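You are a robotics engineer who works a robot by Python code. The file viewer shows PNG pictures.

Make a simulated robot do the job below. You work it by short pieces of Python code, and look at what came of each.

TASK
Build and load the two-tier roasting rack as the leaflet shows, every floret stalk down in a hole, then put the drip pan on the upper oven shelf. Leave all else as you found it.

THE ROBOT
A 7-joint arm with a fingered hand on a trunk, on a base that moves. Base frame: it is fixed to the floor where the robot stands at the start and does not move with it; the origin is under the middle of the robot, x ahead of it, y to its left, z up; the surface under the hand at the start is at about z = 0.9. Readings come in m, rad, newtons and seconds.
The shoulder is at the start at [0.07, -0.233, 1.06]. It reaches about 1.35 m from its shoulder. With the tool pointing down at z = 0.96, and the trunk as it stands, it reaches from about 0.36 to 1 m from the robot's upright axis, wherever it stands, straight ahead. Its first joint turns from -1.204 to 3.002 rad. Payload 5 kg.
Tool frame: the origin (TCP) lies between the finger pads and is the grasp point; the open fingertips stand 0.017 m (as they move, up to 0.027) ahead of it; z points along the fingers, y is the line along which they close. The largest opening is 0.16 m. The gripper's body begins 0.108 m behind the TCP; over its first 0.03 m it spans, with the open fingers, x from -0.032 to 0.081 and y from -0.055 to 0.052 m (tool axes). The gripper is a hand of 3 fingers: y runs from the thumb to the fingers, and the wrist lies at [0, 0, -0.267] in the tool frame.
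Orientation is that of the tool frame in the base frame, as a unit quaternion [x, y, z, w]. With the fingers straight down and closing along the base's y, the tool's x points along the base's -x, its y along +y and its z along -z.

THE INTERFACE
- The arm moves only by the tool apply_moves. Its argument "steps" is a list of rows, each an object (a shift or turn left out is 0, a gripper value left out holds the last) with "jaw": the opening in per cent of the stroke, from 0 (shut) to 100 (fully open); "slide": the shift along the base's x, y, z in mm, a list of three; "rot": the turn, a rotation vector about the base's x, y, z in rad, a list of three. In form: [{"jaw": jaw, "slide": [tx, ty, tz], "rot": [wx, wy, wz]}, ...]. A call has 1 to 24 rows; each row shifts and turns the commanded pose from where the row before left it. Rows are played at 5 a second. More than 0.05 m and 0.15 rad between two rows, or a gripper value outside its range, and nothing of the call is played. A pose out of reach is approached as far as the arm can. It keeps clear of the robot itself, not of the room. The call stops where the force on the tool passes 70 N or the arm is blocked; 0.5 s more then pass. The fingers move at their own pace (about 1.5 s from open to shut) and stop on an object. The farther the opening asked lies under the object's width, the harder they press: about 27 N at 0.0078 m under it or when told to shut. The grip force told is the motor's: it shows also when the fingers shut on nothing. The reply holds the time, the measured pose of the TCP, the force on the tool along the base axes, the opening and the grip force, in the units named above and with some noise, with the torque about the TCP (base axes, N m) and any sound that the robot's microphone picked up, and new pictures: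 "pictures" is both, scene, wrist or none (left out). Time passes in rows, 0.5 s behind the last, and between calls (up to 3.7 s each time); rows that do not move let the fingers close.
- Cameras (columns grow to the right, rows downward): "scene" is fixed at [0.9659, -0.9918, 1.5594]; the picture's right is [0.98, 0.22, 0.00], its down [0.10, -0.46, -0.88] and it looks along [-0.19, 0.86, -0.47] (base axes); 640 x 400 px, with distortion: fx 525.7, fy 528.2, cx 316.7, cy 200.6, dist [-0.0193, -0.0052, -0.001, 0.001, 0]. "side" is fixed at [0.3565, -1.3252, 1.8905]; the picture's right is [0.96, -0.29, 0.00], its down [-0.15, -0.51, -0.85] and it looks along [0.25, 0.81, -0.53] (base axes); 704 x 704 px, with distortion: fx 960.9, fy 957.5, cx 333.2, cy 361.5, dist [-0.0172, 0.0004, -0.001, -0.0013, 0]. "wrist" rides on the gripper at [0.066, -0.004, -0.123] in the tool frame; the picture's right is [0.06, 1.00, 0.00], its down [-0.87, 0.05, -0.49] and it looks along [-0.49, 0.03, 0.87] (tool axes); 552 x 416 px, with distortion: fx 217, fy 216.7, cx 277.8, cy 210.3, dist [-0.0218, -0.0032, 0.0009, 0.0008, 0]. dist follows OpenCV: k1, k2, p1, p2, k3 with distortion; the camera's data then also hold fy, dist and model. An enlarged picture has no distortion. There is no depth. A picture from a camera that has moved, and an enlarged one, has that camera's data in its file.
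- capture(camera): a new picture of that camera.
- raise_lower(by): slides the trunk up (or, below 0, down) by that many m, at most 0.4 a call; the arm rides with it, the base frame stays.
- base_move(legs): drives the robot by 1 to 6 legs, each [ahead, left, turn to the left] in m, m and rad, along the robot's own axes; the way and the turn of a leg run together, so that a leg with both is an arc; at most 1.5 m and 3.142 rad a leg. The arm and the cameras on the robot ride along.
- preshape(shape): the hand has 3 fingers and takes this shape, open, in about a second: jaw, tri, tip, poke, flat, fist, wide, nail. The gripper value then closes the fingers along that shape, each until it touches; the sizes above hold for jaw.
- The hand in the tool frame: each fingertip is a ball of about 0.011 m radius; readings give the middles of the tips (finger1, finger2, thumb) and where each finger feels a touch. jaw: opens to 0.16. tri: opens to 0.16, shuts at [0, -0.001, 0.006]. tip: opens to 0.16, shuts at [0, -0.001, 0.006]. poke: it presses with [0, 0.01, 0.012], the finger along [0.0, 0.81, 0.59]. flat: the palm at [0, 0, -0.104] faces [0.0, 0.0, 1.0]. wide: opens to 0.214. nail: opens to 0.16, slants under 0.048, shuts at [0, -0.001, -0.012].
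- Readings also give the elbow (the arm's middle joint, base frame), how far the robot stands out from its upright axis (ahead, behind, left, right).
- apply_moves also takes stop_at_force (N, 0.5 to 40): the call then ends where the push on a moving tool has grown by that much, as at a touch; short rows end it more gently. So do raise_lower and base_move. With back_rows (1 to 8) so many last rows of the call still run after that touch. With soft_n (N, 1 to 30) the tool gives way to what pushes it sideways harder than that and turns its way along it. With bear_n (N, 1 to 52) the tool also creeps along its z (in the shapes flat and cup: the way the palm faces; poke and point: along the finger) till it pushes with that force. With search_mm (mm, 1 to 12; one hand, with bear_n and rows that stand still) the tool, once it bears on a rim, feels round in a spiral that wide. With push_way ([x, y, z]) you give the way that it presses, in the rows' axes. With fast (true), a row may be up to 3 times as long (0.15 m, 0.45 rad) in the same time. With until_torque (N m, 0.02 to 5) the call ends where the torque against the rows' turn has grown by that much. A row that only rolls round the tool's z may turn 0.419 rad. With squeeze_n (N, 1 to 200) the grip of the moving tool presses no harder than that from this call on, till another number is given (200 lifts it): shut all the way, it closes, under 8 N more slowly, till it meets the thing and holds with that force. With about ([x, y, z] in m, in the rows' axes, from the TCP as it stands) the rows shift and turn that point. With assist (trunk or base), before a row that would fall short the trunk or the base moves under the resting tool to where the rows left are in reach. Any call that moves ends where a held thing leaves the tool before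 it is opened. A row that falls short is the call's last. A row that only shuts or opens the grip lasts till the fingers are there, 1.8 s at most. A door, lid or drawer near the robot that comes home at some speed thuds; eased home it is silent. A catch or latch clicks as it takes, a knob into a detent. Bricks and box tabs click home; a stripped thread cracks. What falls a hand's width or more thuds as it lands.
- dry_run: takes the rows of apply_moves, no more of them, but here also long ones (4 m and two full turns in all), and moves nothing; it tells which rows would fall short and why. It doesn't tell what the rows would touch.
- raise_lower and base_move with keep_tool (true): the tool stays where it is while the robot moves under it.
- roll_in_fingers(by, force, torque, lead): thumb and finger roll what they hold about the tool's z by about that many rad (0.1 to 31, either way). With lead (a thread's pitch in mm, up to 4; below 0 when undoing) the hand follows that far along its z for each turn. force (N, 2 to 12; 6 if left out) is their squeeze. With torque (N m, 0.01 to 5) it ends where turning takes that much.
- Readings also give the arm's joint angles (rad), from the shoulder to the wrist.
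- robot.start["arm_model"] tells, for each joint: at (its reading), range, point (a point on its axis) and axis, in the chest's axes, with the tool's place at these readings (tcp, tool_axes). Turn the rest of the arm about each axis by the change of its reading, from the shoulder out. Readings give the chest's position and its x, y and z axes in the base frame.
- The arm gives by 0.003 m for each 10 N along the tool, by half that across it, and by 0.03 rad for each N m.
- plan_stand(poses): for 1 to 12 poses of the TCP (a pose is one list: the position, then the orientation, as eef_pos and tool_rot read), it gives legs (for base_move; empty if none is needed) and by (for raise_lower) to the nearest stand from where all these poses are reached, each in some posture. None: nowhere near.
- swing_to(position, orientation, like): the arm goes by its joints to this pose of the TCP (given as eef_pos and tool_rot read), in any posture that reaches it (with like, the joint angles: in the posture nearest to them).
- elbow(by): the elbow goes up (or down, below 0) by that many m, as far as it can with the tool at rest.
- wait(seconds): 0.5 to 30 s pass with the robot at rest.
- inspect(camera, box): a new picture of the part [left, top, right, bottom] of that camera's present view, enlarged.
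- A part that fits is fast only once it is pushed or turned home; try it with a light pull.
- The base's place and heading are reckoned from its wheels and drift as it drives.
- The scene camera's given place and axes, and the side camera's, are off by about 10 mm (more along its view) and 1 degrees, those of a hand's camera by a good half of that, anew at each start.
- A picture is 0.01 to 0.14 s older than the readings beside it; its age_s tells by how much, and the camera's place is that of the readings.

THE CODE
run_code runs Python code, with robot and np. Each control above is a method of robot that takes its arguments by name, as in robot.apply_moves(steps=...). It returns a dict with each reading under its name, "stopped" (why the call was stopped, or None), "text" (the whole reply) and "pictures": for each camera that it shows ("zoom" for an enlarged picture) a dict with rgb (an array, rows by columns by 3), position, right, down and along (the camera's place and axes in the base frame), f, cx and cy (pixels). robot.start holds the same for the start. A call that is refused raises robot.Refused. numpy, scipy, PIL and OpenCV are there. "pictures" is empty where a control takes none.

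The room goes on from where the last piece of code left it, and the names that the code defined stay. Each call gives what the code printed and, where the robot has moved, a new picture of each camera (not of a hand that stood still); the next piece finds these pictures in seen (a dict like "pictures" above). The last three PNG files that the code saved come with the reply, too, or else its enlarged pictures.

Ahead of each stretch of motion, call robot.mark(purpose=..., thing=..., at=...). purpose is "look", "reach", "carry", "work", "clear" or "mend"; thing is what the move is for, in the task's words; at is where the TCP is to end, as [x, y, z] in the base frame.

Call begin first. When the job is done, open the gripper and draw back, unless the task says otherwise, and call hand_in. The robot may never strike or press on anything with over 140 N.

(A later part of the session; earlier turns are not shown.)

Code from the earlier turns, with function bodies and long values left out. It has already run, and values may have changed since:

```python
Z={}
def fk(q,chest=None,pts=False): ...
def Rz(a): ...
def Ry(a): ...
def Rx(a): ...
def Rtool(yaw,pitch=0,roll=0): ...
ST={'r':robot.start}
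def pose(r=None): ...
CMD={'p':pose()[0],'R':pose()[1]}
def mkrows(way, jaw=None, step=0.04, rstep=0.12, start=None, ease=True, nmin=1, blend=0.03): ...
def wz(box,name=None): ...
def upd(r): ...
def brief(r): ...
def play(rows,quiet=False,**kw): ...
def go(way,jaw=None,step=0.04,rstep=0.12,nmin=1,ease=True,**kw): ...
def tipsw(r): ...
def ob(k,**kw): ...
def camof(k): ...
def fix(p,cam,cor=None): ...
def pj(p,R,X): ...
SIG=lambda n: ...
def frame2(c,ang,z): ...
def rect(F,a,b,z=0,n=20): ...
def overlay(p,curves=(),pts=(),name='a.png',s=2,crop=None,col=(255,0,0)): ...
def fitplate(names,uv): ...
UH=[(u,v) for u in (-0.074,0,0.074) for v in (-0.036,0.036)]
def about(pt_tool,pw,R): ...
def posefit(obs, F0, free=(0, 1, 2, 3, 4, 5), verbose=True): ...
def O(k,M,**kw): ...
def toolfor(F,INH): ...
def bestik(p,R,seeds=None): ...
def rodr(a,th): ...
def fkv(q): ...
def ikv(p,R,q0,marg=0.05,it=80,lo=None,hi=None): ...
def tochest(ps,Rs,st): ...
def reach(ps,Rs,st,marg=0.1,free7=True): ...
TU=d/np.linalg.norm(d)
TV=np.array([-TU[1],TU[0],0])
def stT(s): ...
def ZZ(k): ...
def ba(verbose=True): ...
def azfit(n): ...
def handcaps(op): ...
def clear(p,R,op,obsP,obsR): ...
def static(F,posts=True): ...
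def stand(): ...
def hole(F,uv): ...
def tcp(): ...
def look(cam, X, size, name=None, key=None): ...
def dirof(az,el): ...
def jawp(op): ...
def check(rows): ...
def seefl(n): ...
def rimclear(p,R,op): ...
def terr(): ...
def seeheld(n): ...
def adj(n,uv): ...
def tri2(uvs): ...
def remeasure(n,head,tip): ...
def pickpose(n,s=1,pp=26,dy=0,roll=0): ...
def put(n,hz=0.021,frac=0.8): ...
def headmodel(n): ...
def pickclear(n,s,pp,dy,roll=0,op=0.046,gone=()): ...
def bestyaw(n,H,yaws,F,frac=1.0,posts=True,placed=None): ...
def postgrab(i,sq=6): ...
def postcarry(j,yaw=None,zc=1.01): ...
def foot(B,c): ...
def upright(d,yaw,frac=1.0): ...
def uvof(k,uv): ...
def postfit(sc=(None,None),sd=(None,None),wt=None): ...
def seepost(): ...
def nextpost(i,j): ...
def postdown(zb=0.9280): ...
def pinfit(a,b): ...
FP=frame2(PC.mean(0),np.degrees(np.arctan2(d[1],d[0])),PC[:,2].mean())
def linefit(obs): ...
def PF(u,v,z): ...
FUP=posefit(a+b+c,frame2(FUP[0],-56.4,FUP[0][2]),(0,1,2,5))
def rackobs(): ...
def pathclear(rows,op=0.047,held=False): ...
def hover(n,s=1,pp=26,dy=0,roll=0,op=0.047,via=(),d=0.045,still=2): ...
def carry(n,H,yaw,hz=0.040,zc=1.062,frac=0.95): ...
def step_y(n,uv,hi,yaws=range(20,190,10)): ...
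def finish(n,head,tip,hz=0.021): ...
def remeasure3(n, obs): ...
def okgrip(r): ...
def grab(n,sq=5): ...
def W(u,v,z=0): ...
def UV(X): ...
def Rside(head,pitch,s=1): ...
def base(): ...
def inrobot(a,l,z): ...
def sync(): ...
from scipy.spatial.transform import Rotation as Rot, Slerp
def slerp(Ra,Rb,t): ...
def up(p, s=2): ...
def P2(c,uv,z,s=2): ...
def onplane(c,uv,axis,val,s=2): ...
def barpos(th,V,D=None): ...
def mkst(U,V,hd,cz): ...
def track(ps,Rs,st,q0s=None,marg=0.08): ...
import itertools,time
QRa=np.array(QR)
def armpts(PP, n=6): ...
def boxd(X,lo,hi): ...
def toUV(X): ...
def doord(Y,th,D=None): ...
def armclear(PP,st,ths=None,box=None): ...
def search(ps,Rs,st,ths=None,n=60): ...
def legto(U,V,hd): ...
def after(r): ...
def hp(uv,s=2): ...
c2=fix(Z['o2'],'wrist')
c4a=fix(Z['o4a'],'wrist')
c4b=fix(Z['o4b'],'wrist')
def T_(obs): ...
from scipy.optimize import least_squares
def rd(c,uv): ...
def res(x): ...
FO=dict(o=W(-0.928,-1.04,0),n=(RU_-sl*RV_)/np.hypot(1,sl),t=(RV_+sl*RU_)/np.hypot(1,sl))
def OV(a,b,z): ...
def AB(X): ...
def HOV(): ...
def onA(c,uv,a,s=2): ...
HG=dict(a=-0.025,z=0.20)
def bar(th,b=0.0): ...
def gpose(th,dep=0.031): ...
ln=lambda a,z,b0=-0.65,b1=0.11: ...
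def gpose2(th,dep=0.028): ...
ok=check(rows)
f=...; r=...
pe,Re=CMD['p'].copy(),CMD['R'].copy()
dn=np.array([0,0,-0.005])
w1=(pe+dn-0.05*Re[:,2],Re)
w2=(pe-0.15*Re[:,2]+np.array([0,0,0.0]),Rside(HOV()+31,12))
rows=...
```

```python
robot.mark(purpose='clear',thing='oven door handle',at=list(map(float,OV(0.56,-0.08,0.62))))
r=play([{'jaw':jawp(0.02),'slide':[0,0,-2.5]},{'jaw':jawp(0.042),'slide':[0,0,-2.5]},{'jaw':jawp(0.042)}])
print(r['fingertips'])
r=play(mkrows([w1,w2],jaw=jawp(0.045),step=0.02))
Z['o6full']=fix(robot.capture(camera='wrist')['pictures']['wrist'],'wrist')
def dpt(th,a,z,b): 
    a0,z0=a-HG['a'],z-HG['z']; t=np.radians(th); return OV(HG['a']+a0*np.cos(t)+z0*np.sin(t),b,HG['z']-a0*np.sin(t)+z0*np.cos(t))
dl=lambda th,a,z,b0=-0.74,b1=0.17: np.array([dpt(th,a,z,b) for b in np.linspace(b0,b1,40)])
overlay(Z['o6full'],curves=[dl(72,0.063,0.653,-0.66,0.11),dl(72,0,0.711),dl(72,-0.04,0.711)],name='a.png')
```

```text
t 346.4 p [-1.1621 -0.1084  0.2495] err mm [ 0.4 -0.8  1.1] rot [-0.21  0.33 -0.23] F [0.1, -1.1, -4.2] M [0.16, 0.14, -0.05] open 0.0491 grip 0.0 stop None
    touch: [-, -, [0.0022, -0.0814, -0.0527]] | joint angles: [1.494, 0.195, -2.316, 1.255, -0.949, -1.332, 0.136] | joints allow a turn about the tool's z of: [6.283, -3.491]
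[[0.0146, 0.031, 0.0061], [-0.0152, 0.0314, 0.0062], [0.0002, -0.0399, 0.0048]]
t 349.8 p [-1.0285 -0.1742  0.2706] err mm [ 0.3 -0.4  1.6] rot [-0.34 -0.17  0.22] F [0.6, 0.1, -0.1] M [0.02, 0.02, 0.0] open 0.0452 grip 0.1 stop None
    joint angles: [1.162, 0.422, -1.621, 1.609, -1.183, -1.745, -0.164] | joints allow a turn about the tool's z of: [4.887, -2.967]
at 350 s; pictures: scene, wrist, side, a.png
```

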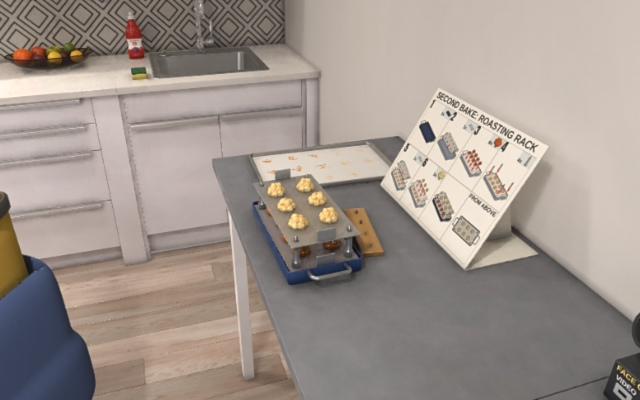

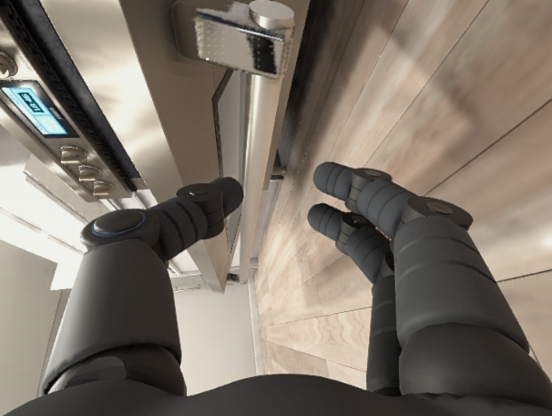

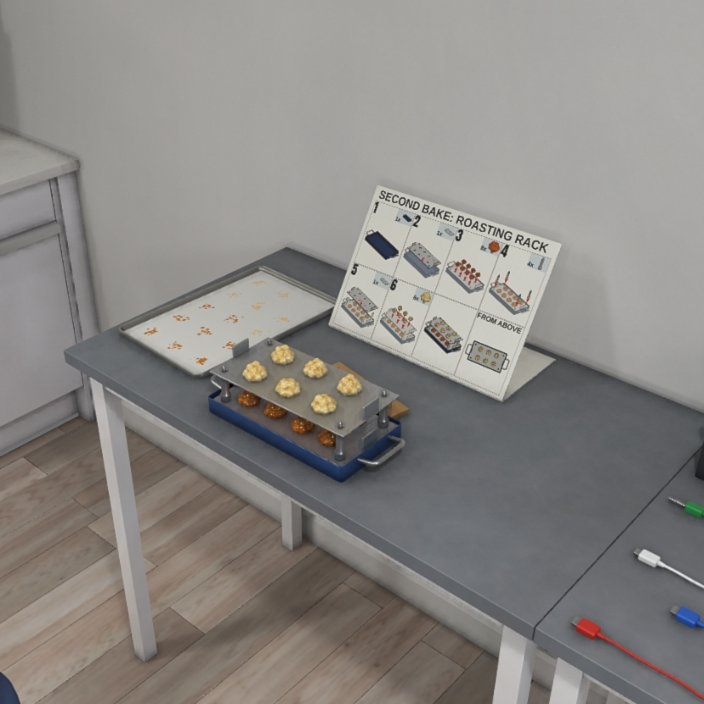

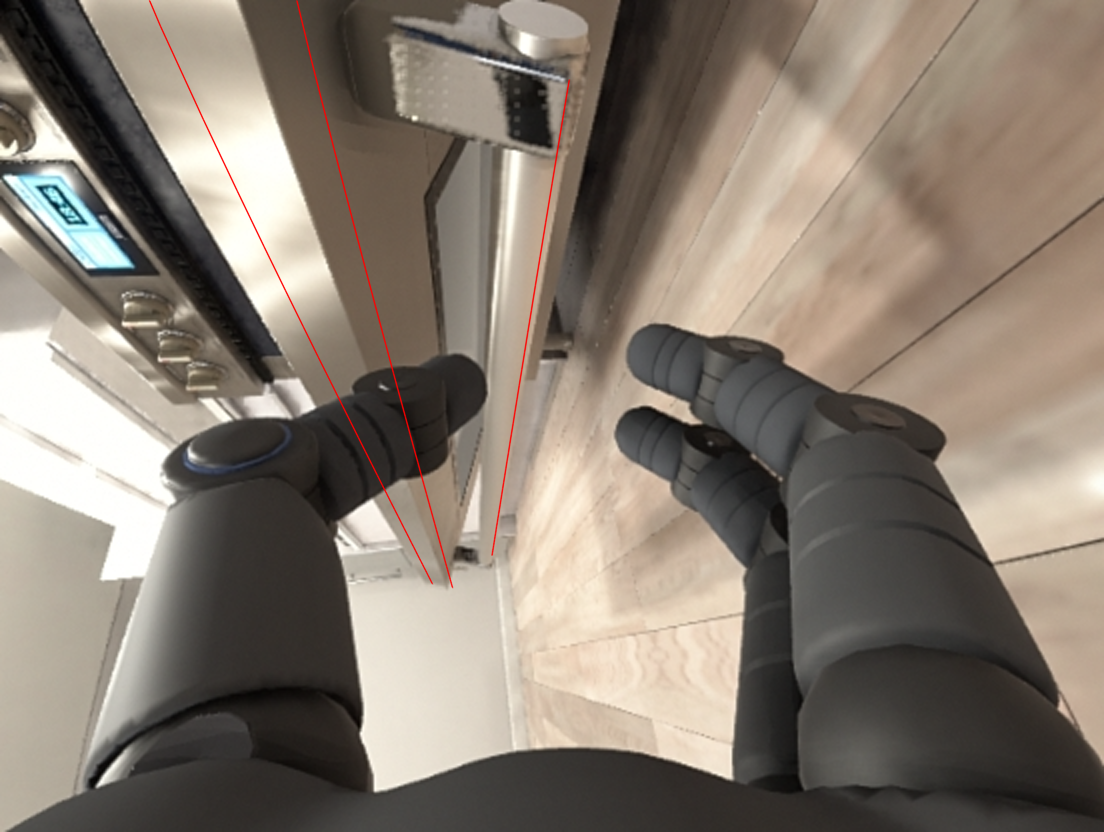

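```python
w3=(OV(0.575,0.03,0.42),Rside(HOV()+28,26)); w4=(OV(0.55,-0.06,0.62),Rside(HOV()+17,30))
rows=mkrows([w3,w4],jaw=jawp(0.045)); ok=check(rows); print(len(rows),ok)
if ok:
    r=play(rows+[{'jaw':jawp(0.045)}])
    Z['o7full']=fix(robot.capture(camera='wrist')['pictures']['wrist'],'wrist')
    Z['o7']=fix(robot.inspect(camera='wrist',box=[120,0,400,211])['pictures']['zoom'],'wrist')
    up(Z['o7']).save('a.png')
```

```text
11 True
t 352.5 p [-1.1247 -0.2518  0.6215] err mm [-0.2 -1.   1.5] rot [-0.19 -0.15 -0.28] F [-0.1, 1.0, -0.2] M [0.01, 0.03, 0.02] open 0.0452 grip 0.2 stop None
    joint angles: [1.122, 0.07, -0.663, 1.442, -0.738, -2.021, -1.382] | joints allow a turn about the tool's z of: [5.236, -1.571]
at 353 s; pictures: scene, wrist, side, a.png
```

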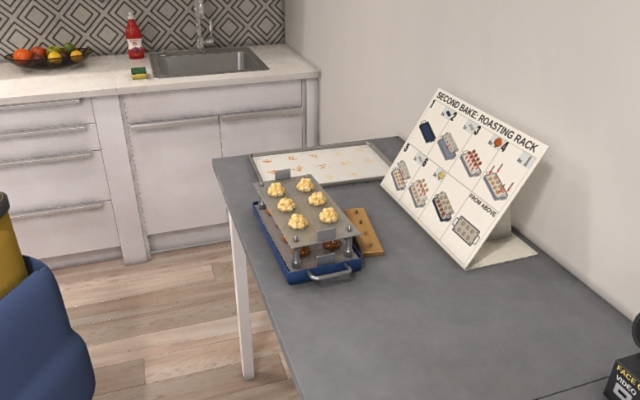

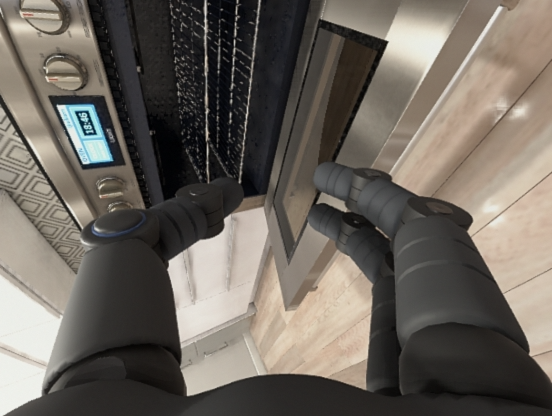

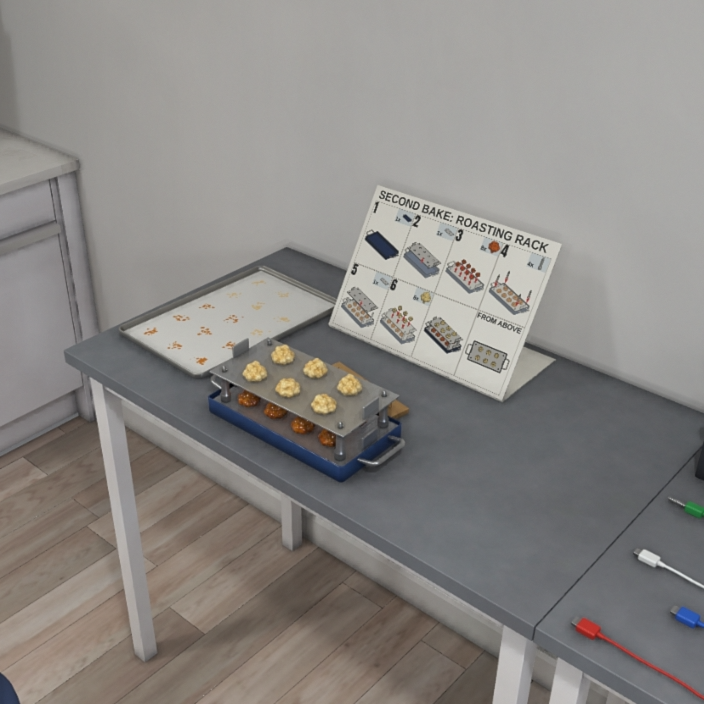

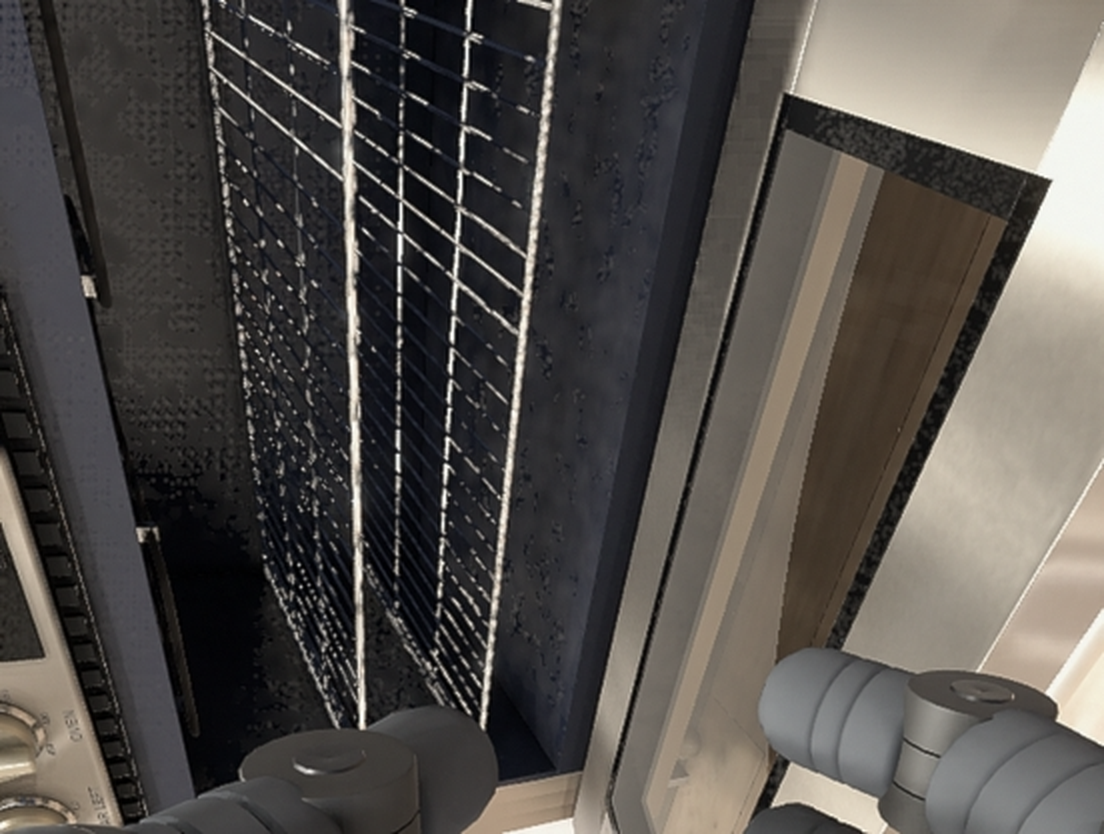

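```python
c7=Z['o7']
def fitline(obs,x0):
    def res(x):
        p=OV(x[0],0,x[1]); d=FO['t']; out=[]
        for c,uv in obs:
            e=rd(c,uv); n=np.cross(e,d); n/=np.linalg.norm(n); n*=np.sign(n[2]) if abs(n[2])>1e-3 else 1
            out.append((np.array(c['position'])-p)@n)
        return np.array(out)*1000
    s=least_squares(res,x0); return s.x.round(4),s.fun.round(1)
print('upper',*fitline([(c7,(346,10)),(c7,(354,400)),(c7,(362,720)),(c4a,(383,465)),(c4a,(268,830)),(c2,(628,5)),(c2,(603,140)),(c4b,(620,5)),(c4b,(552,225))],[-0.1,0.5]))
print('lower',*fitline([(c7,(555,10)),(c7,(515,400)),(c7,(484,720)),(c4a,(543,467)),(c4a,(380,825)),(c2,(812,5)),(c2,(752,180)),(c4b,(808,5)),(c4b,(725,195))],[-0.1,0.4]))
for a in (-0.04,-0.075):
    print(a,'opening top',onA(c7,(22,10),a),onA(c7,(110,400),a),onA(c7,(190,760),a),'frame top',onA(c7,(5,290),a),onA(c7,(140,800),a))
    print('  element',onA(c7,(95,295),a-0.06),onA(c7,(150,540),a-0.06),onA(c7,(197,735),a-0.06))
    print('  far side bottom',onA(c7,(557,768),a),onA(c7,(583,772),a))
print('cam',AB(c7['position']))
```

```text
upper [-0.0592  0.501 ] [-0.6  0.6  0.8  1.2 -2.4 -0.1 -1.1  1.9 -0.2]
lower [-0.0602  0.363 ] [ 0.4  0.7 -0.9  0.4 -2.2  0.8 -1.2  2.3 -0.4]
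-0.04 opening top [-0.04  -0.022  0.672] [-0.04  -0.212  0.67 ] [-0.04  -0.532  0.669] frame top [-0.04  -0.151  0.713] [-0.04  -0.571  0.718]
  element [-0.1   -0.165  0.664] [-0.1   -0.343  0.661] [-0.1   -0.552  0.656]
  far side bottom [-0.04  -0.635  0.265] [-0.04  -0.651  0.225]
-0.075 opening top [-0.075 -0.024  0.671] [-0.075 -0.224  0.669] [-0.075 -0.561  0.668] frame top [-0.075 -0.16   0.714] [-0.075 -0.603  0.719]
  element [-0.135 -0.175  0.662] [-0.135 -0.36   0.66 ] [-0.135 -0.579  0.654]
  far side bottom [-0.075 -0.67   0.243] [-0.075 -0.687  0.2  ]
cam [0.6345 0.031  0.6908]
at 353 s; pictures: none, as the robot has not moved
```

```python
print('upper holes',np.round(np.array(UH),4) if 'UH' in globals() else None); print(FUP); print(FP); print(TU,TV)
def margin(Q): return np.minimum(Q-QRa[:,0],QRa[:,1]-Q).min((0,2))
def oven_poses(b,yaw=0,pit=-13):
    R=Rside(HOV()+yaw,pit)
    ps=[OV(a,b,0.565) for a in (0.17,0.07,-0.03)]; Rs=[R]*3
    return ps,Rs
t0=time.time(); res=[]
for (U,V),hd,cz in itertools.product([(0.1,-0.3),(-0.05,-0.45),(-0.1,-0.6),(-0.09,-0.8),(-0.09,-1.0),(-0.09,-1.3),(-0.09,-1.7)],[100,125,150,175,200],[0.65,0.9,1.15]):
    ps,Rs=oven_poses(-0.22)
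    ok,Q,E,d,ds,PP=search(ps,Rs,mkst(U,V,hd,cz),[70]*3,n=40)
    if ok.any():
        m=np.where(ok,margin(Q),-1); i=np.argmax(m)
        print(U,V,hd,cz,ok.sum(),round(m[i],2),np.round(Q[0,i],2),np.round(Q[-1,i],2),round(d[:,i].min(),3))
print(time.time()-t0)
```

```text
upper holes [[-0.074 -0.036]
 [-0.074  0.036]
 [ 0.    -0.036]
 [ 0.     0.036]
 [ 0.074 -0.036]
 [ 0.074  0.036]]
(array([ 0.7014, -0.0014,  0.9916]), array([[ 0.555 ,  0.8318,  0.    ],
       [-0.8318,  0.555 ,  0.    ],
       [ 0.    ,  0.    ,  1.    ]]))
(array([0.7014, 0.0009, 0.9352]), array([[ 0.5402,  0.8416,  0.    ],
       [-0.8416,  0.5402, -0.    ],
       [-0.    ,  0.    ,  1.    ]]))
[ 0.525  -0.8511  0.    ] [0.8511 0.525  0.    ]
-0.05 -0.45 175 0.9 12 0.08 [ 1.33  0.04 -2.02  0.95  0.   -1.92 -1.11] [ 1.29  0.04 -2.04  0.54  0.02 -1.53 -1.08] 0.054
-0.05 -0.45 200 0.9 7 0.1 [ 0.63 -0.22  0.29  1.19  1.08  0.46  2.8 ] [0.77 0.   0.42 0.92 0.95 0.42 2.9 ] 0.054
-0.09 -1.3 100 0.65 10 0.09 [ 2.21 -0.17 -2.41  2.34  0.19 -1.91 -0.69] [ 2.13 -0.14 -2.44  1.94  0.19 -1.55 -0.72] 0.054
-0.09 -1.3 100 1.15 10 0.26 [ 0.35  0.24 -1.58  1.53  1.18  0.01 -2.74] [ 0.51  0.03 -1.46  1.12  1.01 -0.   -2.53] 0.029
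-0.09 -1.3 125 1.15 3 0.1 [ 0.18  0.44 -1.32  1.66  1.37  0.01 -2.79] [ 0.39  0.35 -1.22  1.35  1.17 -0.08 -2.6 ] 0.026
-0.09 -1.3 150 1.15 9 0.14 [-0.33  0.39 -0.59  1.81  1.2   0.2  -2.86] [-0.07  0.42 -0.49  1.58  1.04  0.07 -2.74] 0.04
-0.09 -1.3 175 1.15 5 0.19 [-0.63  0.26 -0.18  1.88  1.28  0.25 -2.77] [-0.44  0.41 -0.04  1.68  1.13  0.07 -2.66] 0.041
-0.09 -1.7 100 0.9 4 0.47 [ 0.51  0.93 -1.26  2.04  0.82 -0.17 -2.44] [ 0.71  0.67 -1.22  1.67  0.64 -0.18 -2.32] 0.02
-0.09 -1.7 100 1.15 13 0.58 [ 0.22  0.67 -1.05  1.57  0.76  0.25 -2.42] [ 0.46  0.42 -1.03  1.19  0.62  0.28 -2.36] 0.046
-0.09 -1.7 125 0.9 6 0.34 [-0.28  1.21 -0.63  2.18  1.12 -0.14 -2.44] [ 0.12  1.   -0.62  1.87  0.75 -0.2  -2.35] 0.02
-0.09 -1.7 125 1.15 13 0.48 [-0.26  0.82 -0.62  1.68  0.98  0.24 -2.36] [ 0.08  0.7  -0.63  1.4   0.77  0.21 -2.32] 0.043
-0.09 -1.7 150 0.9 6 0.26 [-0.9   0.25  0.64  2.25  0.29  0.11 -2.52] [-0.57  0.48  0.57  2.    0.26 -0.03 -2.51] 0.029
-0.09 -1.7 150 1.15 7 0.36 [-0.79  0.44  0.15  1.74  0.8   0.42 -2.39] [-0.47  0.56  0.14  1.52  0.67  0.31 -2.37] 0.053
-0.09 -1.7 175 0.9 2 0.08 [-1.07 -0.15  0.94  2.18  0.33  0.26 -2.35] [-0.89  0.19  0.98  1.98  0.32  0.08 -2.36] 0.039
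-0.09 -1.7 175 1.15 2 0.1 [-1.05  0.34  0.19  1.63  1.26  0.33 -2.07] [-0.88  0.52  0.27  1.44  1.1   0.2  -2.03] 0.041
21.96554660797119
at 353 s; pictures: none, as the robot has not moved
```

```python
def oven_poses(b,yaw=0,pit=-13,s=-1):
    R=Rside(HOV()+yaw,pit,s)
    ps=[OV(a,b,0.565) for a in (0.17,0.07,-0.03)]; Rs=[R]*3
    return ps,Rs
print(np.round(Rside(0,-13,-1),3))
t0=time.time(); res=[]
for (U,V),hd,cz in itertools.product([(0.1,-0.3),(-0.05,-0.45),(-0.1,-0.6),(-0.09,-0.8),(-0.09,-1.0),(-0.09,-1.3)],[125,150,175,200,225],[0.65,0.9,1.15]):
    ps,Rs=oven_poses(-0.22)
    ok,Q,E,d,ds,PP=search(ps,Rs,mkst(U,V,hd,cz),[70]*3,n=40)
    if ok.any():
        m=np.where(ok,margin(Q),-1); i=np.argmax(m)
        print(U,V,hd,cz,ok.sum(),round(m[i],2),np.round(Q[0,i],2),np.round(Q[-1,i],2),round(d[:,i].min(),3))
print(time.time()-t0)
```

```text
[[-0.    -0.225  0.974]
 [ 1.    -0.     0.   ]
 [ 0.     0.974  0.225]]
0.1 -0.3 225 0.65 15 0.62 [ 0.97  0.25  0.78  1.15  0.78  0.36 -0.7 ] [ 1.12  0.57  0.87  0.66  0.64  0.48 -0.59] 0.038
-0.05 -0.45 175 0.9 4 0.08 [ 1.33  0.04 -2.01  0.95 -0.03 -1.92  2.06] [ 1.3   0.04 -2.04  0.54 -0.01 -1.53  2.08] 0.054
-0.05 -0.45 200 0.9 9 0.25 [ 0.62 -0.14  0.14  1.15  1.22  0.35 -0.25] [ 0.76  0.06  0.27  0.88  1.07  0.32 -0.13] 0.051
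-0.05 -0.45 225 0.65 7 0.26 [ 1.8  -0.09  2.3   1.73 -0.98  0.15 -1.74] [ 1.74  0.2   2.19  1.49 -0.88  0.03 -1.8 ] 0.029
-0.05 -0.45 225 0.9 6 0.37 [ 0.53 -0.03  0.75  1.49  0.92  0.38 -0.47] [ 0.57  0.23  0.87  1.24  0.79  0.31 -0.37] 0.029
-0.05 -0.45 225 1.15 17 0.41 [ 0.93  0.    2.15  0.94 -0.91  0.76 -1.48] [ 0.79  0.34  2.05  0.53 -0.79  0.83 -1.47] 0.049
-0.1 -0.6 200 1.15 6 0.08 [ 0.35 -0.12  0.07  1.03  1.39  0.41  0.17] [0.48 0.07 0.2  0.79 1.22 0.36 0.27] 0.054
-0.1 -0.6 225 0.65 3 0.13 [ 1.9  -0.16  2.44  2.12 -1.09  0.03 -1.5 ] [ 1.84  0.14  2.26  1.89 -0.99 -0.18 -1.58] 0.03
-0.1 -0.6 225 0.9 6 0.19 [ 1.41 -0.22  2.37  1.87 -0.92  0.28 -1.24] [ 1.32  0.08  2.25  1.66 -0.84  0.12 -1.29] 0.036
-0.1 -0.6 225 1.15 15 0.3 [ 0.23 -0.1   0.69  1.34  1.13  0.48  0.  ] [0.26 0.15 0.82 1.12 0.99 0.39 0.09] 0.054
-0.09 -0.8 225 0.9 8 0.14 [ 1.26 -0.26  2.42  2.2  -0.85  0.14 -0.83] [ 1.15  0.07  2.25  1.97 -0.79 -0.06 -0.91] 0.031
-0.09 -0.8 225 1.15 5 0.15 [ 0.92 -0.24  2.42  1.71 -0.85  0.46 -0.85] [ 0.81  0.04  2.31  1.5  -0.77  0.32 -0.89] 0.053
-0.09 -1.0 150 1.15 3 0.08 [ 0.06  0.07 -0.89  1.46  1.39  0.16  0.15] [ 0.27  0.09 -0.75  1.2   1.21  0.07  0.3 ] 0.039
-0.09 -1.0 175 1.15 3 0.08 [-0.16  0.1  -0.44  1.64  1.38  0.22  0.12] [ 0.01  0.23 -0.29  1.44  1.22  0.08  0.25] 0.042
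-0.09 -1.0 225 0.9 6 0.09 [ 0.95 -0.3   2.48  2.4  -0.76  0.04 -0.34] [ 0.82  0.05  2.29  2.15 -0.73 -0.18 -0.47] 0.023
-0.09 -1.0 225 1.15 6 0.09 [ 0.72 -0.31  2.47  1.88 -0.77  0.41 -0.49] [ 0.6  -0.02  2.34  1.67 -0.71  0.25 -0.54] 0.054
-0.09 -1.3 125 1.15 11 0.56 [-0.18  0.24 -0.72  1.73  0.82  0.27  0.14] [ 0.11  0.16 -0.64  1.43  0.71  0.22  0.25] 0.05
-0.09 -1.3 150 1.15 7 0.47 [-0.47  0.07 -0.17  1.86  0.69  0.38  0.1 ] [-0.17  0.14 -0.07  1.62  0.6   0.26  0.17] 0.054
-0.09 -1.3 175 1.15 8 0.46 [-0.65  0.06  0.03  1.91  1.    0.35  0.3 ] [-0.43  0.23  0.17  1.71  0.89  0.18  0.38] 0.051
19.36891531944275
at 353 s; pictures: none, as the robot has not moved
```

```python
HP=np.degrees(np.arctan2(FP[1][1,1],FP[1][0,1])); print('pan v heading',HP, UV(PF(0,0,0)))
def table_poses():
    Ra=Rside(HP,0,-1); Rb=Rside(HP,-13,-1)
    L=[(PF(0,-0.17,0.99),Ra),(PF(0,-0.072,0.99),Ra),(PF(0,-0.185,0.99),Ra),(PF(0,-0.235,0.95),Rb),(PF(0,-0.165,0.945),Rb),(PF(0,-0.165,0.98),Rb),(PF(0,-0.27,0.98),Rb)]
    return [x[0] for x in L],[x[1] for x in L]
t0=time.time()
for (U,V),hd,cz in itertools.product([(0.2,-0.28),(0.05,-0.33),(-0.05,-0.42),(-0.15,-0.3)],[40,65,90,115],[1.1,1.3,1.5]):
    ps,Rs=table_poses()
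    ok,Q,E,d,ds,PP=search(ps,Rs,mkst(U,V,hd,cz),None,n=30)
    if ok.any():
        m=np.where(ok,margin(Q),-1); i=np.argmax(m)
        if m[i]>0.2: print(U,V,hd,cz,ok.sum(),round(m[i],2),np.round(Q[1,i],2),np.round(Q[-1,i],2),round(d[:,i].min(),3),round(ds[:,i].min(),3))
print(time.time()-t0)
print('oven')
for (U,V),hd,cz in itertools.product([(0.15,-0.3),(0.05,-0.35),(-0.05,-0.4)],[210,225,240],[0.7,0.85,1.0]):
    ps,Rs=oven_poses(-0.22); ps.append(OV(-0.15,-0.22,0.53)); Rs.append(Rside(HOV(),0,-1))
    ok,Q,E,d,ds,PP=search(ps,Rs,mkst(U,V,hd,cz),[70]*4,n=30)
    if ok.any():
        m=np.where(ok&(np.abs(Q[0,:,2])<1.5),margin(Q),-1); i=np.argmax(m)
        if m[i]>0.2: print(U,V,hd,cz,ok.sum(),round(m[i],2),np.round(Q[0,i],2),np.round(Q[-1,i],2),round(d[:,i].min(),3))
```

```text
pan v heading 32.69421053261554 [0.3675 0.5975 0.    ]
0.2 -0.28 40 1.5 9 0.44 [-0.09  0.47 -0.51  1.92  0.68 -0.26  0.26] [-0.39  0.48 -0.58  2.01  0.89  0.21  0.22] 0.116 0.077
0.2 -0.28 65 1.5 4 0.35 [-0.49  0.54 -0.12  2.03  0.87 -0.24  0.36] [-0.71  0.38 -0.25  2.07  1.06  0.28  0.32] 0.116 0.072
0.05 -0.33 40 1.5 7 0.51 [-0.16  0.42 -0.08  1.84  0.26 -0.16  0.37] [-0.51  0.36 -0.06  1.96  0.42  0.26  0.33] 0.116 0.064
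0.05 -0.33 65 1.5 6 0.33 [-0.61  0.52  0.25  1.93  0.54 -0.15  0.58] [-0.83  0.3   0.17  1.99  0.74  0.31  0.52] 0.116 0.067
-0.05 -0.42 40 1.3 6 0.38 [ 0.07  0.98 -0.32  1.9   0.36 -0.46  0.86] [-0.4   1.02 -0.25  2.13  0.85 -0.18  0.67] 0.116 0.167
-0.05 -0.42 40 1.5 6 0.6 [-0.    0.3   0.24  1.62 -0.12 -0.09  0.3 ] [-0.34  0.2   0.32  1.81 -0.05  0.28  0.29] 0.116 0.038
-0.05 -0.42 65 1.3 10 0.31 [-0.33  0.38  0.87  2.01 -0.24 -0.37  0.6 ] [-0.55  0.04  0.96  2.2  -0.17  0.02  0.52] 0.116 0.012
-0.05 -0.42 65 1.5 8 0.49 [-0.44  0.42  0.57  1.73  0.12 -0.04  0.57] [-0.66  0.16  0.59  1.85  0.25  0.35  0.52] 0.116 0.039
-0.15 -0.3 40 1.3 6 0.32 [-0.07  0.28  0.67  2.03 -0.57 -0.37  0.52] [-0.36  0.06  0.87  2.19 -0.56  0.06  0.5 ] 0.116 0.013
-0.15 -0.3 40 1.5 8 0.6 [-0.25  0.41  0.35  1.75 -0.13 -0.    0.47] [-0.56  0.26  0.45  1.85 -0.04  0.42  0.44] 0.116 0.054
-0.15 -0.3 65 1.3 10 0.29 [-0.61  0.32  1.06  2.09 -0.3  -0.2   0.77] [-0.74 -0.06  1.14  2.19 -0.23  0.24  0.68] 0.116 0.002
-0.15 -0.3 65 1.5 2 0.21 [-0.78  0.47  0.59  1.79  0.29  0.08  0.78] [-0.92  0.19  0.57  1.84  0.45  0.51  0.74] 0.116 0.056
14.468895435333252
oven
at 353 s; pictures: none, as the robot has not moved
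```

```python
for (U,V),hd,cz in itertools.product([(0.1,-0.35),(0.0,-0.4),(-0.08,-0.48),(-0.15,-0.5)],[210,225,240],[0.7,0.85,1.0]):
    ps,Rs=oven_poses(-0.22); ps+= [OV(-0.07,-0.22,0.545),OV(-0.11,-0.22,0.53)]; Rs+=[Rside(HOV(),-5,-1),Rside(HOV(),0,-1)]
    ok,Q,E,d,ds,PP=search(ps,Rs,mkst(U,V,hd,cz),[70]*5,n=40)
    m=np.where((E.max(0)<0.002)&(np.abs(Q[0,:,2])<1.5)&(d.min(0)>0),margin(Q),-1); i=np.argmax(m)
    if m[i]>0.1: print(U,V,hd,cz,ok.sum(),round(m[i],2),np.round(Q[0,i],2),np.round(Q[-1,i],2),np.round(d[:,i],3),np.round(UV(PP[-1,i,3]),2))
```

```text
0.1 -0.35 210 0.7 20 0.28 [ 1.06 -0.12  0.99  1.17  0.42  0.55 -0.93] [ 1.34  0.44  1.21  0.33  0.4   0.68 -0.91] [0.054 0.054 0.063 0.077 0.038] [-0.42 -0.88  0.6 ]
0.1 -0.35 225 0.7 16 0.56 [ 0.91  0.15  0.94  1.3   0.61  0.37 -0.78] [ 1.15  0.63  1.1   0.62  0.55  0.39 -0.72] [0.054 0.039 0.035 0.061 0.038] [-0.37 -0.94  0.54]
0.1 -0.35 225 0.85 18 0.26 [ 0.9   0.1   1.21  1.17  0.37  0.58 -0.79] [ 1.09  0.72  1.39  0.3   0.33  0.7  -0.79] [0.054 0.072 0.096 0.077 0.038] [-0.42 -0.91  0.68]
0.1 -0.35 240 0.7 13 0.69 [ 0.82  0.36  1.18  1.4   0.55  0.29 -0.81] [ 0.96  0.87  1.32  0.72  0.51  0.29 -0.74] [0.054 0.033 0.024 0.052 0.038] [-0.34 -0.98  0.52]
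0.1 -0.35 240 0.85 18 0.46 [ 0.86  0.3   1.47  1.27  0.24  0.5  -0.85] [ 0.88  0.89  1.64  0.5   0.27  0.55 -0.83] [0.054 0.064 0.084 0.077 0.038] [-0.36 -0.95  0.64]
0.0 -0.4 210 0.7 9 0.2 [ 0.87 -0.2   0.69  1.42  0.7   0.43 -0.82] [ 1.09  0.16  0.91  0.98  0.65  0.27 -0.74] [0.054 0.031 0.009 0.023 0.038] [-0.37 -0.95  0.47]
0.0 -0.4 210 0.85 20 0.34 [ 0.69  0.01  0.34  1.17  1.13  0.33 -0.33] [ 0.93  0.31  0.56  0.68  0.92  0.19 -0.21] [0.054 0.045 0.052 0.074 0.038] [-0.44 -0.9   0.56]
0.0 -0.4 210 1.0 13 0.25 [ 0.77 -0.15  0.89  0.99  0.67  0.77 -0.44] [ 1.02  0.35  1.15  0.29  0.53  0.79 -0.47] [0.054 0.086 0.113 0.077 0.038] [-0.47 -0.9   0.75]
0.0 -0.4 225 0.7 4 0.33 [ 0.91 -0.08  1.03  1.58  0.49  0.38 -0.95] [ 1.06  0.34  1.2   1.15  0.48  0.22 -0.9 ] [0.054 0.03  0.006 0.029 0.038] [-0.32 -1.02  0.46]
0.0 -0.4 225 0.85 10 0.49 [ 0.61  0.09  0.71  1.37  0.95  0.34 -0.47] [ 0.77  0.45  0.91  0.92  0.79  0.16 -0.37] [0.054 0.039 0.031 0.049 0.038] [-0.39 -0.93  0.52]
0.0 -0.4 225 1.0 13 0.45 [ 0.58  0.11  0.75  1.09  1.01  0.48 -0.19] [ 0.77  0.52  0.95  0.52  0.8   0.4  -0.12] [0.054 0.073 0.112 0.077 0.038] [-0.43 -0.93  0.68]
0.0 -0.4 240 0.7 4 0.53 [ 0.92  0.13  1.31  1.67  0.35  0.3  -1.01] [ 1.    0.58  1.45  1.22  0.37  0.16 -0.97] [0.054 0.03  0.007 0.033 0.038] [-0.29 -1.07  0.47]
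0.0 -0.4 240 0.85 6 0.55 [ 0.64  0.15  1.18  1.51  0.63  0.37 -0.64] [ 0.7   0.59  1.37  1.04  0.56  0.2  -0.57] [0.054 0.044 0.034 0.056 0.038] [-0.34 -0.99  0.51]
0.0 -0.4 240 1.0 9 0.56 [ 0.57  0.16  1.23  1.26  0.69  0.54 -0.41] [ 0.6   0.63  1.42  0.73  0.58  0.4  -0.35] [0.054 0.075 0.102 0.077 0.038] [-0.37 -0.96  0.65]
-0.08 -0.48 210 0.85 6 0.2 [ 0.55 -0.2   0.45  1.52  0.97  0.4  -0.55] [ 0.73  0.1   0.69  1.22  0.85  0.11 -0.47] [0.054 0.031 0.    0.014 0.018] [-0.4  -0.93  0.46]
-0.08 -0.48 210 1.0 13 0.26 [ 0.5  -0.14  0.41  1.24  1.12  0.47 -0.21] [ 0.66  0.16  0.62  0.93  0.92  0.21 -0.15] [0.054 0.068 0.086 0.077 0.038] [-0.44 -0.9   0.59]
-0.08 -0.48 225 0.85 5 0.13 [ 0.73 -0.27  1.12  1.7   0.42  0.47 -0.83] [ 0.85  0.14  1.29  1.39  0.43  0.19 -0.78] [0.054 0.048 0.03  0.053 0.038] [-0.31 -1.03  0.5 ]
-0.08 -0.48 225 1.0 16 0.37 [ 0.41 -0.03  0.67  1.4   1.07  0.41 -0.26] [ 0.51  0.3   0.88  1.08  0.87  0.13 -0.19] [0.054 0.058 0.064 0.077 0.038] [-0.41 -0.92  0.55]
-0.08 -0.48 240 0.85 7 0.38 [ 0.56 -0.02  1.14  1.77  0.67  0.31 -0.68] [ 0.59  0.38  1.35  1.42  0.6   0.03 -0.6 ] [0.054 0.029 0.002 0.014 0.017] [-0.33 -1.02  0.44]
-0.08 -0.48 240 1.0 9 0.44 [ 0.33  0.06  0.94  1.5   1.02  0.35 -0.27] [ 0.34  0.42  1.17  1.15  0.83  0.06 -0.18] [0.054 0.05  0.053 0.065 0.038] [-0.4  -0.93  0.53]
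-0.15 -0.5 210 1.0 14 0.22 [ 0.43 -0.17  0.28  1.31  1.24  0.45 -0.2 ] [ 0.56  0.1   0.5   1.11  1.02  0.12 -0.16] [0.054 0.061 0.061 0.066 0.038] [-0.47 -0.88  0.55]
-0.15 -0.5 225 0.85 3 0.11 [ 0.57 -0.29  0.85  1.77  0.71  0.45 -0.72] [ 0.69  0.07  1.07  1.53  0.66  0.1  -0.66] [0.054 0.034 0.006 0.009 0.017] [-0.35 -0.99  0.43]
-0.15 -0.5 225 1.0 16 0.3 [ 0.36 -0.1   0.57  1.48  1.16  0.42 -0.27] [ 0.43  0.2   0.8   1.25  0.96  0.07 -0.21] [0.054 0.053 0.047 0.049 0.038] [-0.44 -0.9   0.52]
-0.15 -0.5 240 0.7 8 0.19 [ 1.02 -0.22  1.44  2.02  0.14  0.29 -1.14] [ 1.09  0.27  1.55  1.73  0.23 -0.   -1.14] [0.054 0.033 0.006 0.026 0.038] [-0.26 -1.17  0.46]
-0.15 -0.5 240 0.85 5 0.18 [ 0.76 -0.22  1.38  1.88  0.33  0.42 -0.85] [ 0.79  0.23  1.53  1.6   0.36  0.09 -0.82] [0.054 0.045 0.022 0.04  0.038] [-0.28 -1.09  0.47]
-0.15 -0.5 240 1.0 13 0.28 [ 0.43 -0.12  1.09  1.62  0.82  0.48 -0.42] [ 0.43  0.25  1.3   1.36  0.7   0.13 -0.36] [0.054 0.059 0.052 0.063 0.038] [-0.36 -0.96  0.52]
at 353 s; pictures: none, as the robot has not moved
```

```python
STT=(-0.03,-0.39,45,1.48)
ps,Rs=table_poses(); ps=[PF(0,-0.21,1.07)]+ps; Rs=[Rside(HP,5,-1)]+Rs
Q,E,PP=track(ps,Rs,mkst(*STT),[[-0.1,0.3,0.2,1.65,-0.05,-0.1,0.3]],marg=0.2); print(np.round(Q[:,0],2),E.max())
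qtr=Q[0,0]
d,ds=armclear(PP,mkst(*STT)); print(d.T.round(3),ds.T.round(3))
p,R=pose()
for cz in (0.83,0.93,1.03,1.13):
    Q2,E2,_=track([p],[R],mkst(0.22,-0.245,179.7,cz),marg=0.0); print(cz,Q2[0,0].round(2),E2.max().round(4))
# travel pose as seen from the present stand
def rel(p,R,st_from,st_to):
    Ra=Rot.from_euler('z',st_to[2]-st_from[2],degrees=True).as_matrix()
    return Ra@(p-np.array([st_from[0],st_from[1],st_from[3]]))+np.array([st_to[0],st_to[1],st_to[3]]),Ra@R
ptr,Rtr=rel(ps[0],Rs[0],mkst(*STT),mkst(0.22,-0.245,179.7,1.126)); print(UV(ptr))
```

```text
[[-0.39  0.35  0.4   2.14 -0.09 -0.37  0.49]
 [-0.32  0.3   0.33  1.92 -0.03 -0.12  0.38]
 [-0.14  0.34  0.28  1.76 -0.04 -0.13  0.37]
 [-0.35  0.29  0.34  1.94 -0.02 -0.12  0.38]
 [-0.39  0.21  0.33  1.81  0.05  0.3   0.32]
 [-0.27  0.24  0.3   1.7   0.05  0.28  0.31]
 [-0.28  0.25  0.31  1.77  0.04  0.22  0.32]
 [-0.46  0.2   0.35  1.91  0.05  0.26  0.34]] 1.4079104265531699e-15
[[0.201 0.208 0.116 0.212 0.174 0.188 0.188 0.136]] [[0.071 0.059 0.071 0.058 0.04  0.047 0.049 0.038]]
0.83 [ 1.06  0.13 -0.79  1.41 -0.73 -1.92 -1.24] 0.0
0.93 [ 1.03  0.17 -0.94  1.36 -0.72 -1.82 -1.11] 0.0
1.03 [ 1.03  0.2  -1.11  1.28 -0.7  -1.71 -0.96] 0.0
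1.13 [ 1.04  0.18 -1.3   1.15 -0.67 -1.58 -0.82] 0.0
[-0.6149 -0.5067  0.716 ]
at 353 s; pictures: none, as the robot has not moved
```

```python
robot.mark(purpose='reach',thing='drip pan with the rack',at=list(map(float,PF(0,-0.072,0.99))))
r=robot.raise_lower(by=0.4,keep_tool=True); after(r); print(r['joint angles'])
x,y,th=r['robot x, y, heading']; czn=r['chest position'][2]
ptr,Rtr=rel(ps[0],Rs[0],mkst(*STT),(x,y,np.degrees(th),czn-1.0588))
r=robot.swing_to(position=list(map(float,ptr)),orientation=list(map(float,Rot.from_matrix(Rtr).as_quat())),like=list(map(float,qtr))); after(r); print(r['joint angles'],r['stands out'])
```

```text
t 358.9 base UV [ 0.22  -0.245] hd 179.7 chest z 1.1237 tcp UV [-0.376 -1.09   0.623] F [-1.0, -0.7, 0.2] stop None
[1.031, 0.199, -1.285, 1.21, -0.607, -1.616, -0.887]
t 366.3 base UV [ 0.22  -0.245] hd 179.7 chest z 1.1246 tcp UV [-0.613 -0.508  0.714] F [0.2, -0.5, -0.6] stop None
[-0.499, 0.651, 0.18, 2.155, 0.258, -0.384, 0.604] [0.692, 0.28, 0.28, 0.675]
at 366 s; pictures: scene, wrist, side
```

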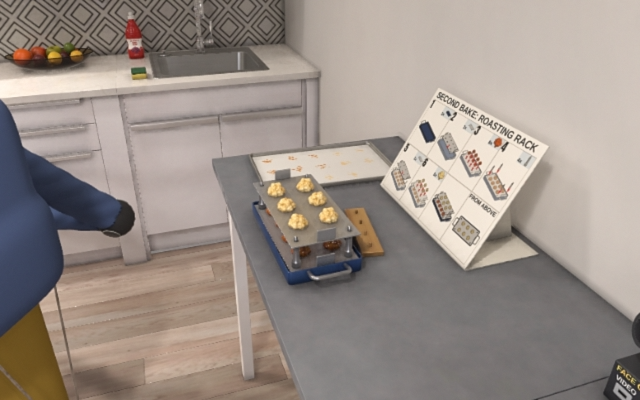

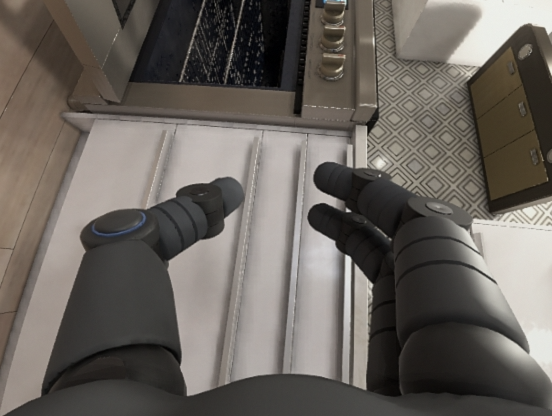

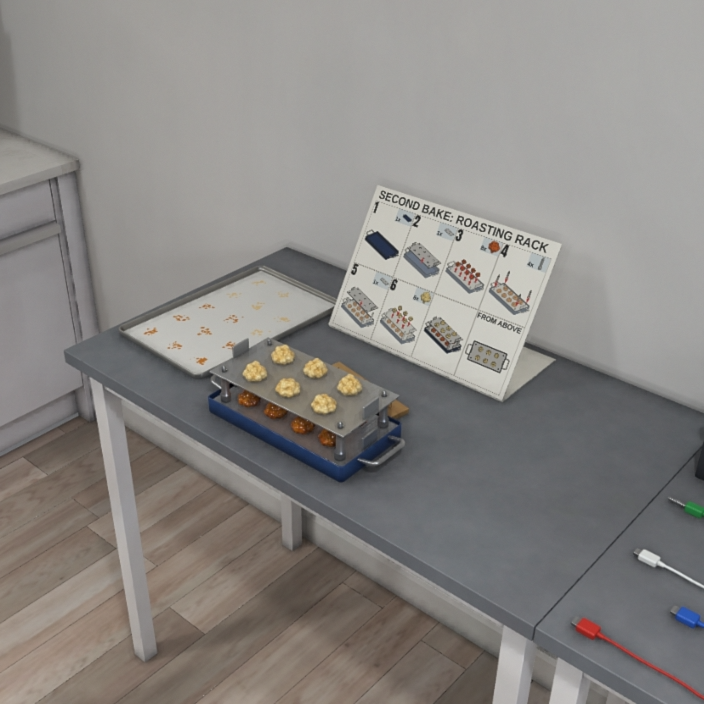

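```python
def legs_via(L):
    x,y,th=ST['r']['robot x, y, heading']; out=[]
    for U,V,hd in L:
        X=W(U,V,0); dth=(np.radians(hd)-th+np.pi)%(2*np.pi)-np.pi
        d=X[:2]-np.array([x,y]); a=th+dth/2
        b=np.array([[np.cos(a),np.sin(a)],[-np.sin(a),np.cos(a)]])@d/np.sinc(dth/2/np.pi)
        out.append([float(b[0]),float(b[1]),float(dth)]); x,y,th=X[0],X[1],th+dth
    return out
r=robot.raise_lower(by=0.36); after(r)
L=legs_via([(0.05,-0.29,112),(-0.03,-0.39,46)]); print(L)
r=robot.base_move(legs=L); after(r)
print(np.linalg.inv(FP[1])@(np.array(r['eef_pos'])-FP[0]))
```

```text
t 371.2 base UV [ 0.22  -0.245] hd 179.7 chest z 1.4837 tcp UV [-0.615 -0.507  1.073] F [-0.5, 0.2, 0.1] stop None
[[0.1842734134223447, -0.031047253005196413, -1.1822312377663509], [-0.009459601857916477, 0.13509597123435807, -1.1519173063162575]]
t 377.7 base UV [-0.031 -0.389] hd 44.1 chest z 1.4829 tcp UV [0.384 0.383 1.074] F [-0.7, 0.0, 1.5] stop None
[ 0.0129 -0.2148  0.1393]
at 378 s; pictures: scene, wrist, side
```

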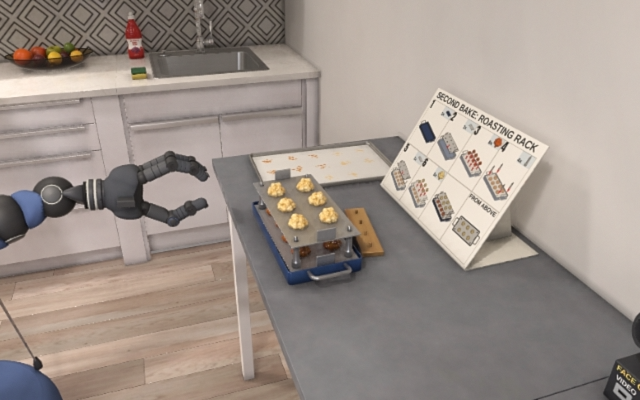

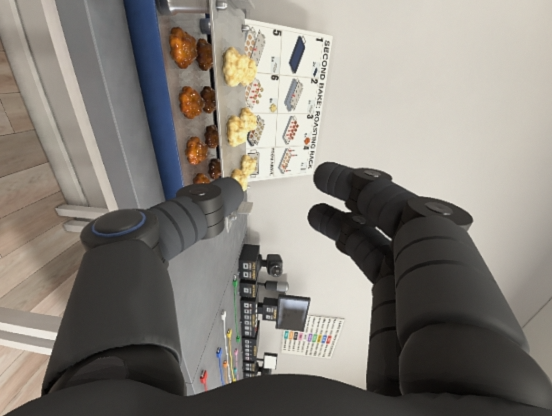

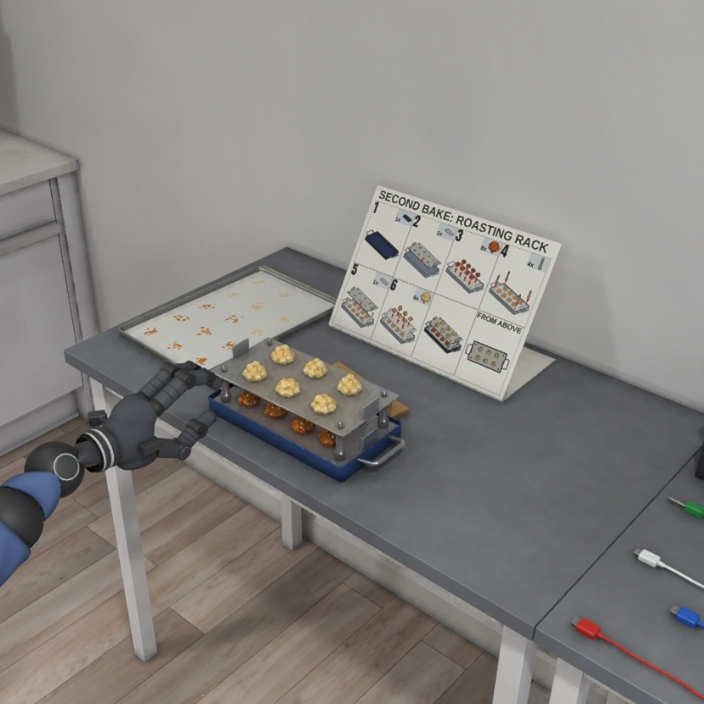

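```python
cw=fix(robot.capture(camera='wrist')['pictures']['wrist'],'wrist'); Z['p1full']=cw
Z['p1']=fix(robot.inspect(camera='wrist',box=[80,0,360,211])['pictures']['zoom'],'wrist')
def boxc(F,a,b,z): return [np.array([F[0]*np.array([1,1,0])+F[1]@np.array([x,y,0])+np.array([0,0,z]) for x,y in zip(np.linspace(x0,x1,20),np.linspace(y0,y1,20))]) for (x0,y0,x1,y1) in [(-a,-b,a,-b),(a,-b,a,b),(a,b,-a,b),(-a,b,-a,-b)]]
cur=boxc(FP,0.156,0.081,0.9355)+boxc(FP,0.156,0.081,0.901)[:1]+boxc(FUP,0.1495,0.0745,0.991)+[np.array([W(u,0.464,0.901) for u in np.linspace(0,0.9,30)])]
leaf=np.array([(0.843,0.307,0.91),(1.07,-0.034,0.906),(1.195,0.051,1.162),(0.968,0.39,1.168)])
overlay(Z['p1'],curves=cur,pts=list(leaf),name='a.png')
p,R=pose(); tips=[p+R@np.array(t) for t in ST['r']['fingertips']]
cs=look('scene',p,0.25,key='sc_p1'); overlay(cs,pts=tips,name='b.png',s=1)
cd=look('side',p,0.25,key='side_p1'); overlay(cd,pts=tips,name='c.png',s=1)
```

```text
at 378 s; pictures: a.png, b.png, c.png
```

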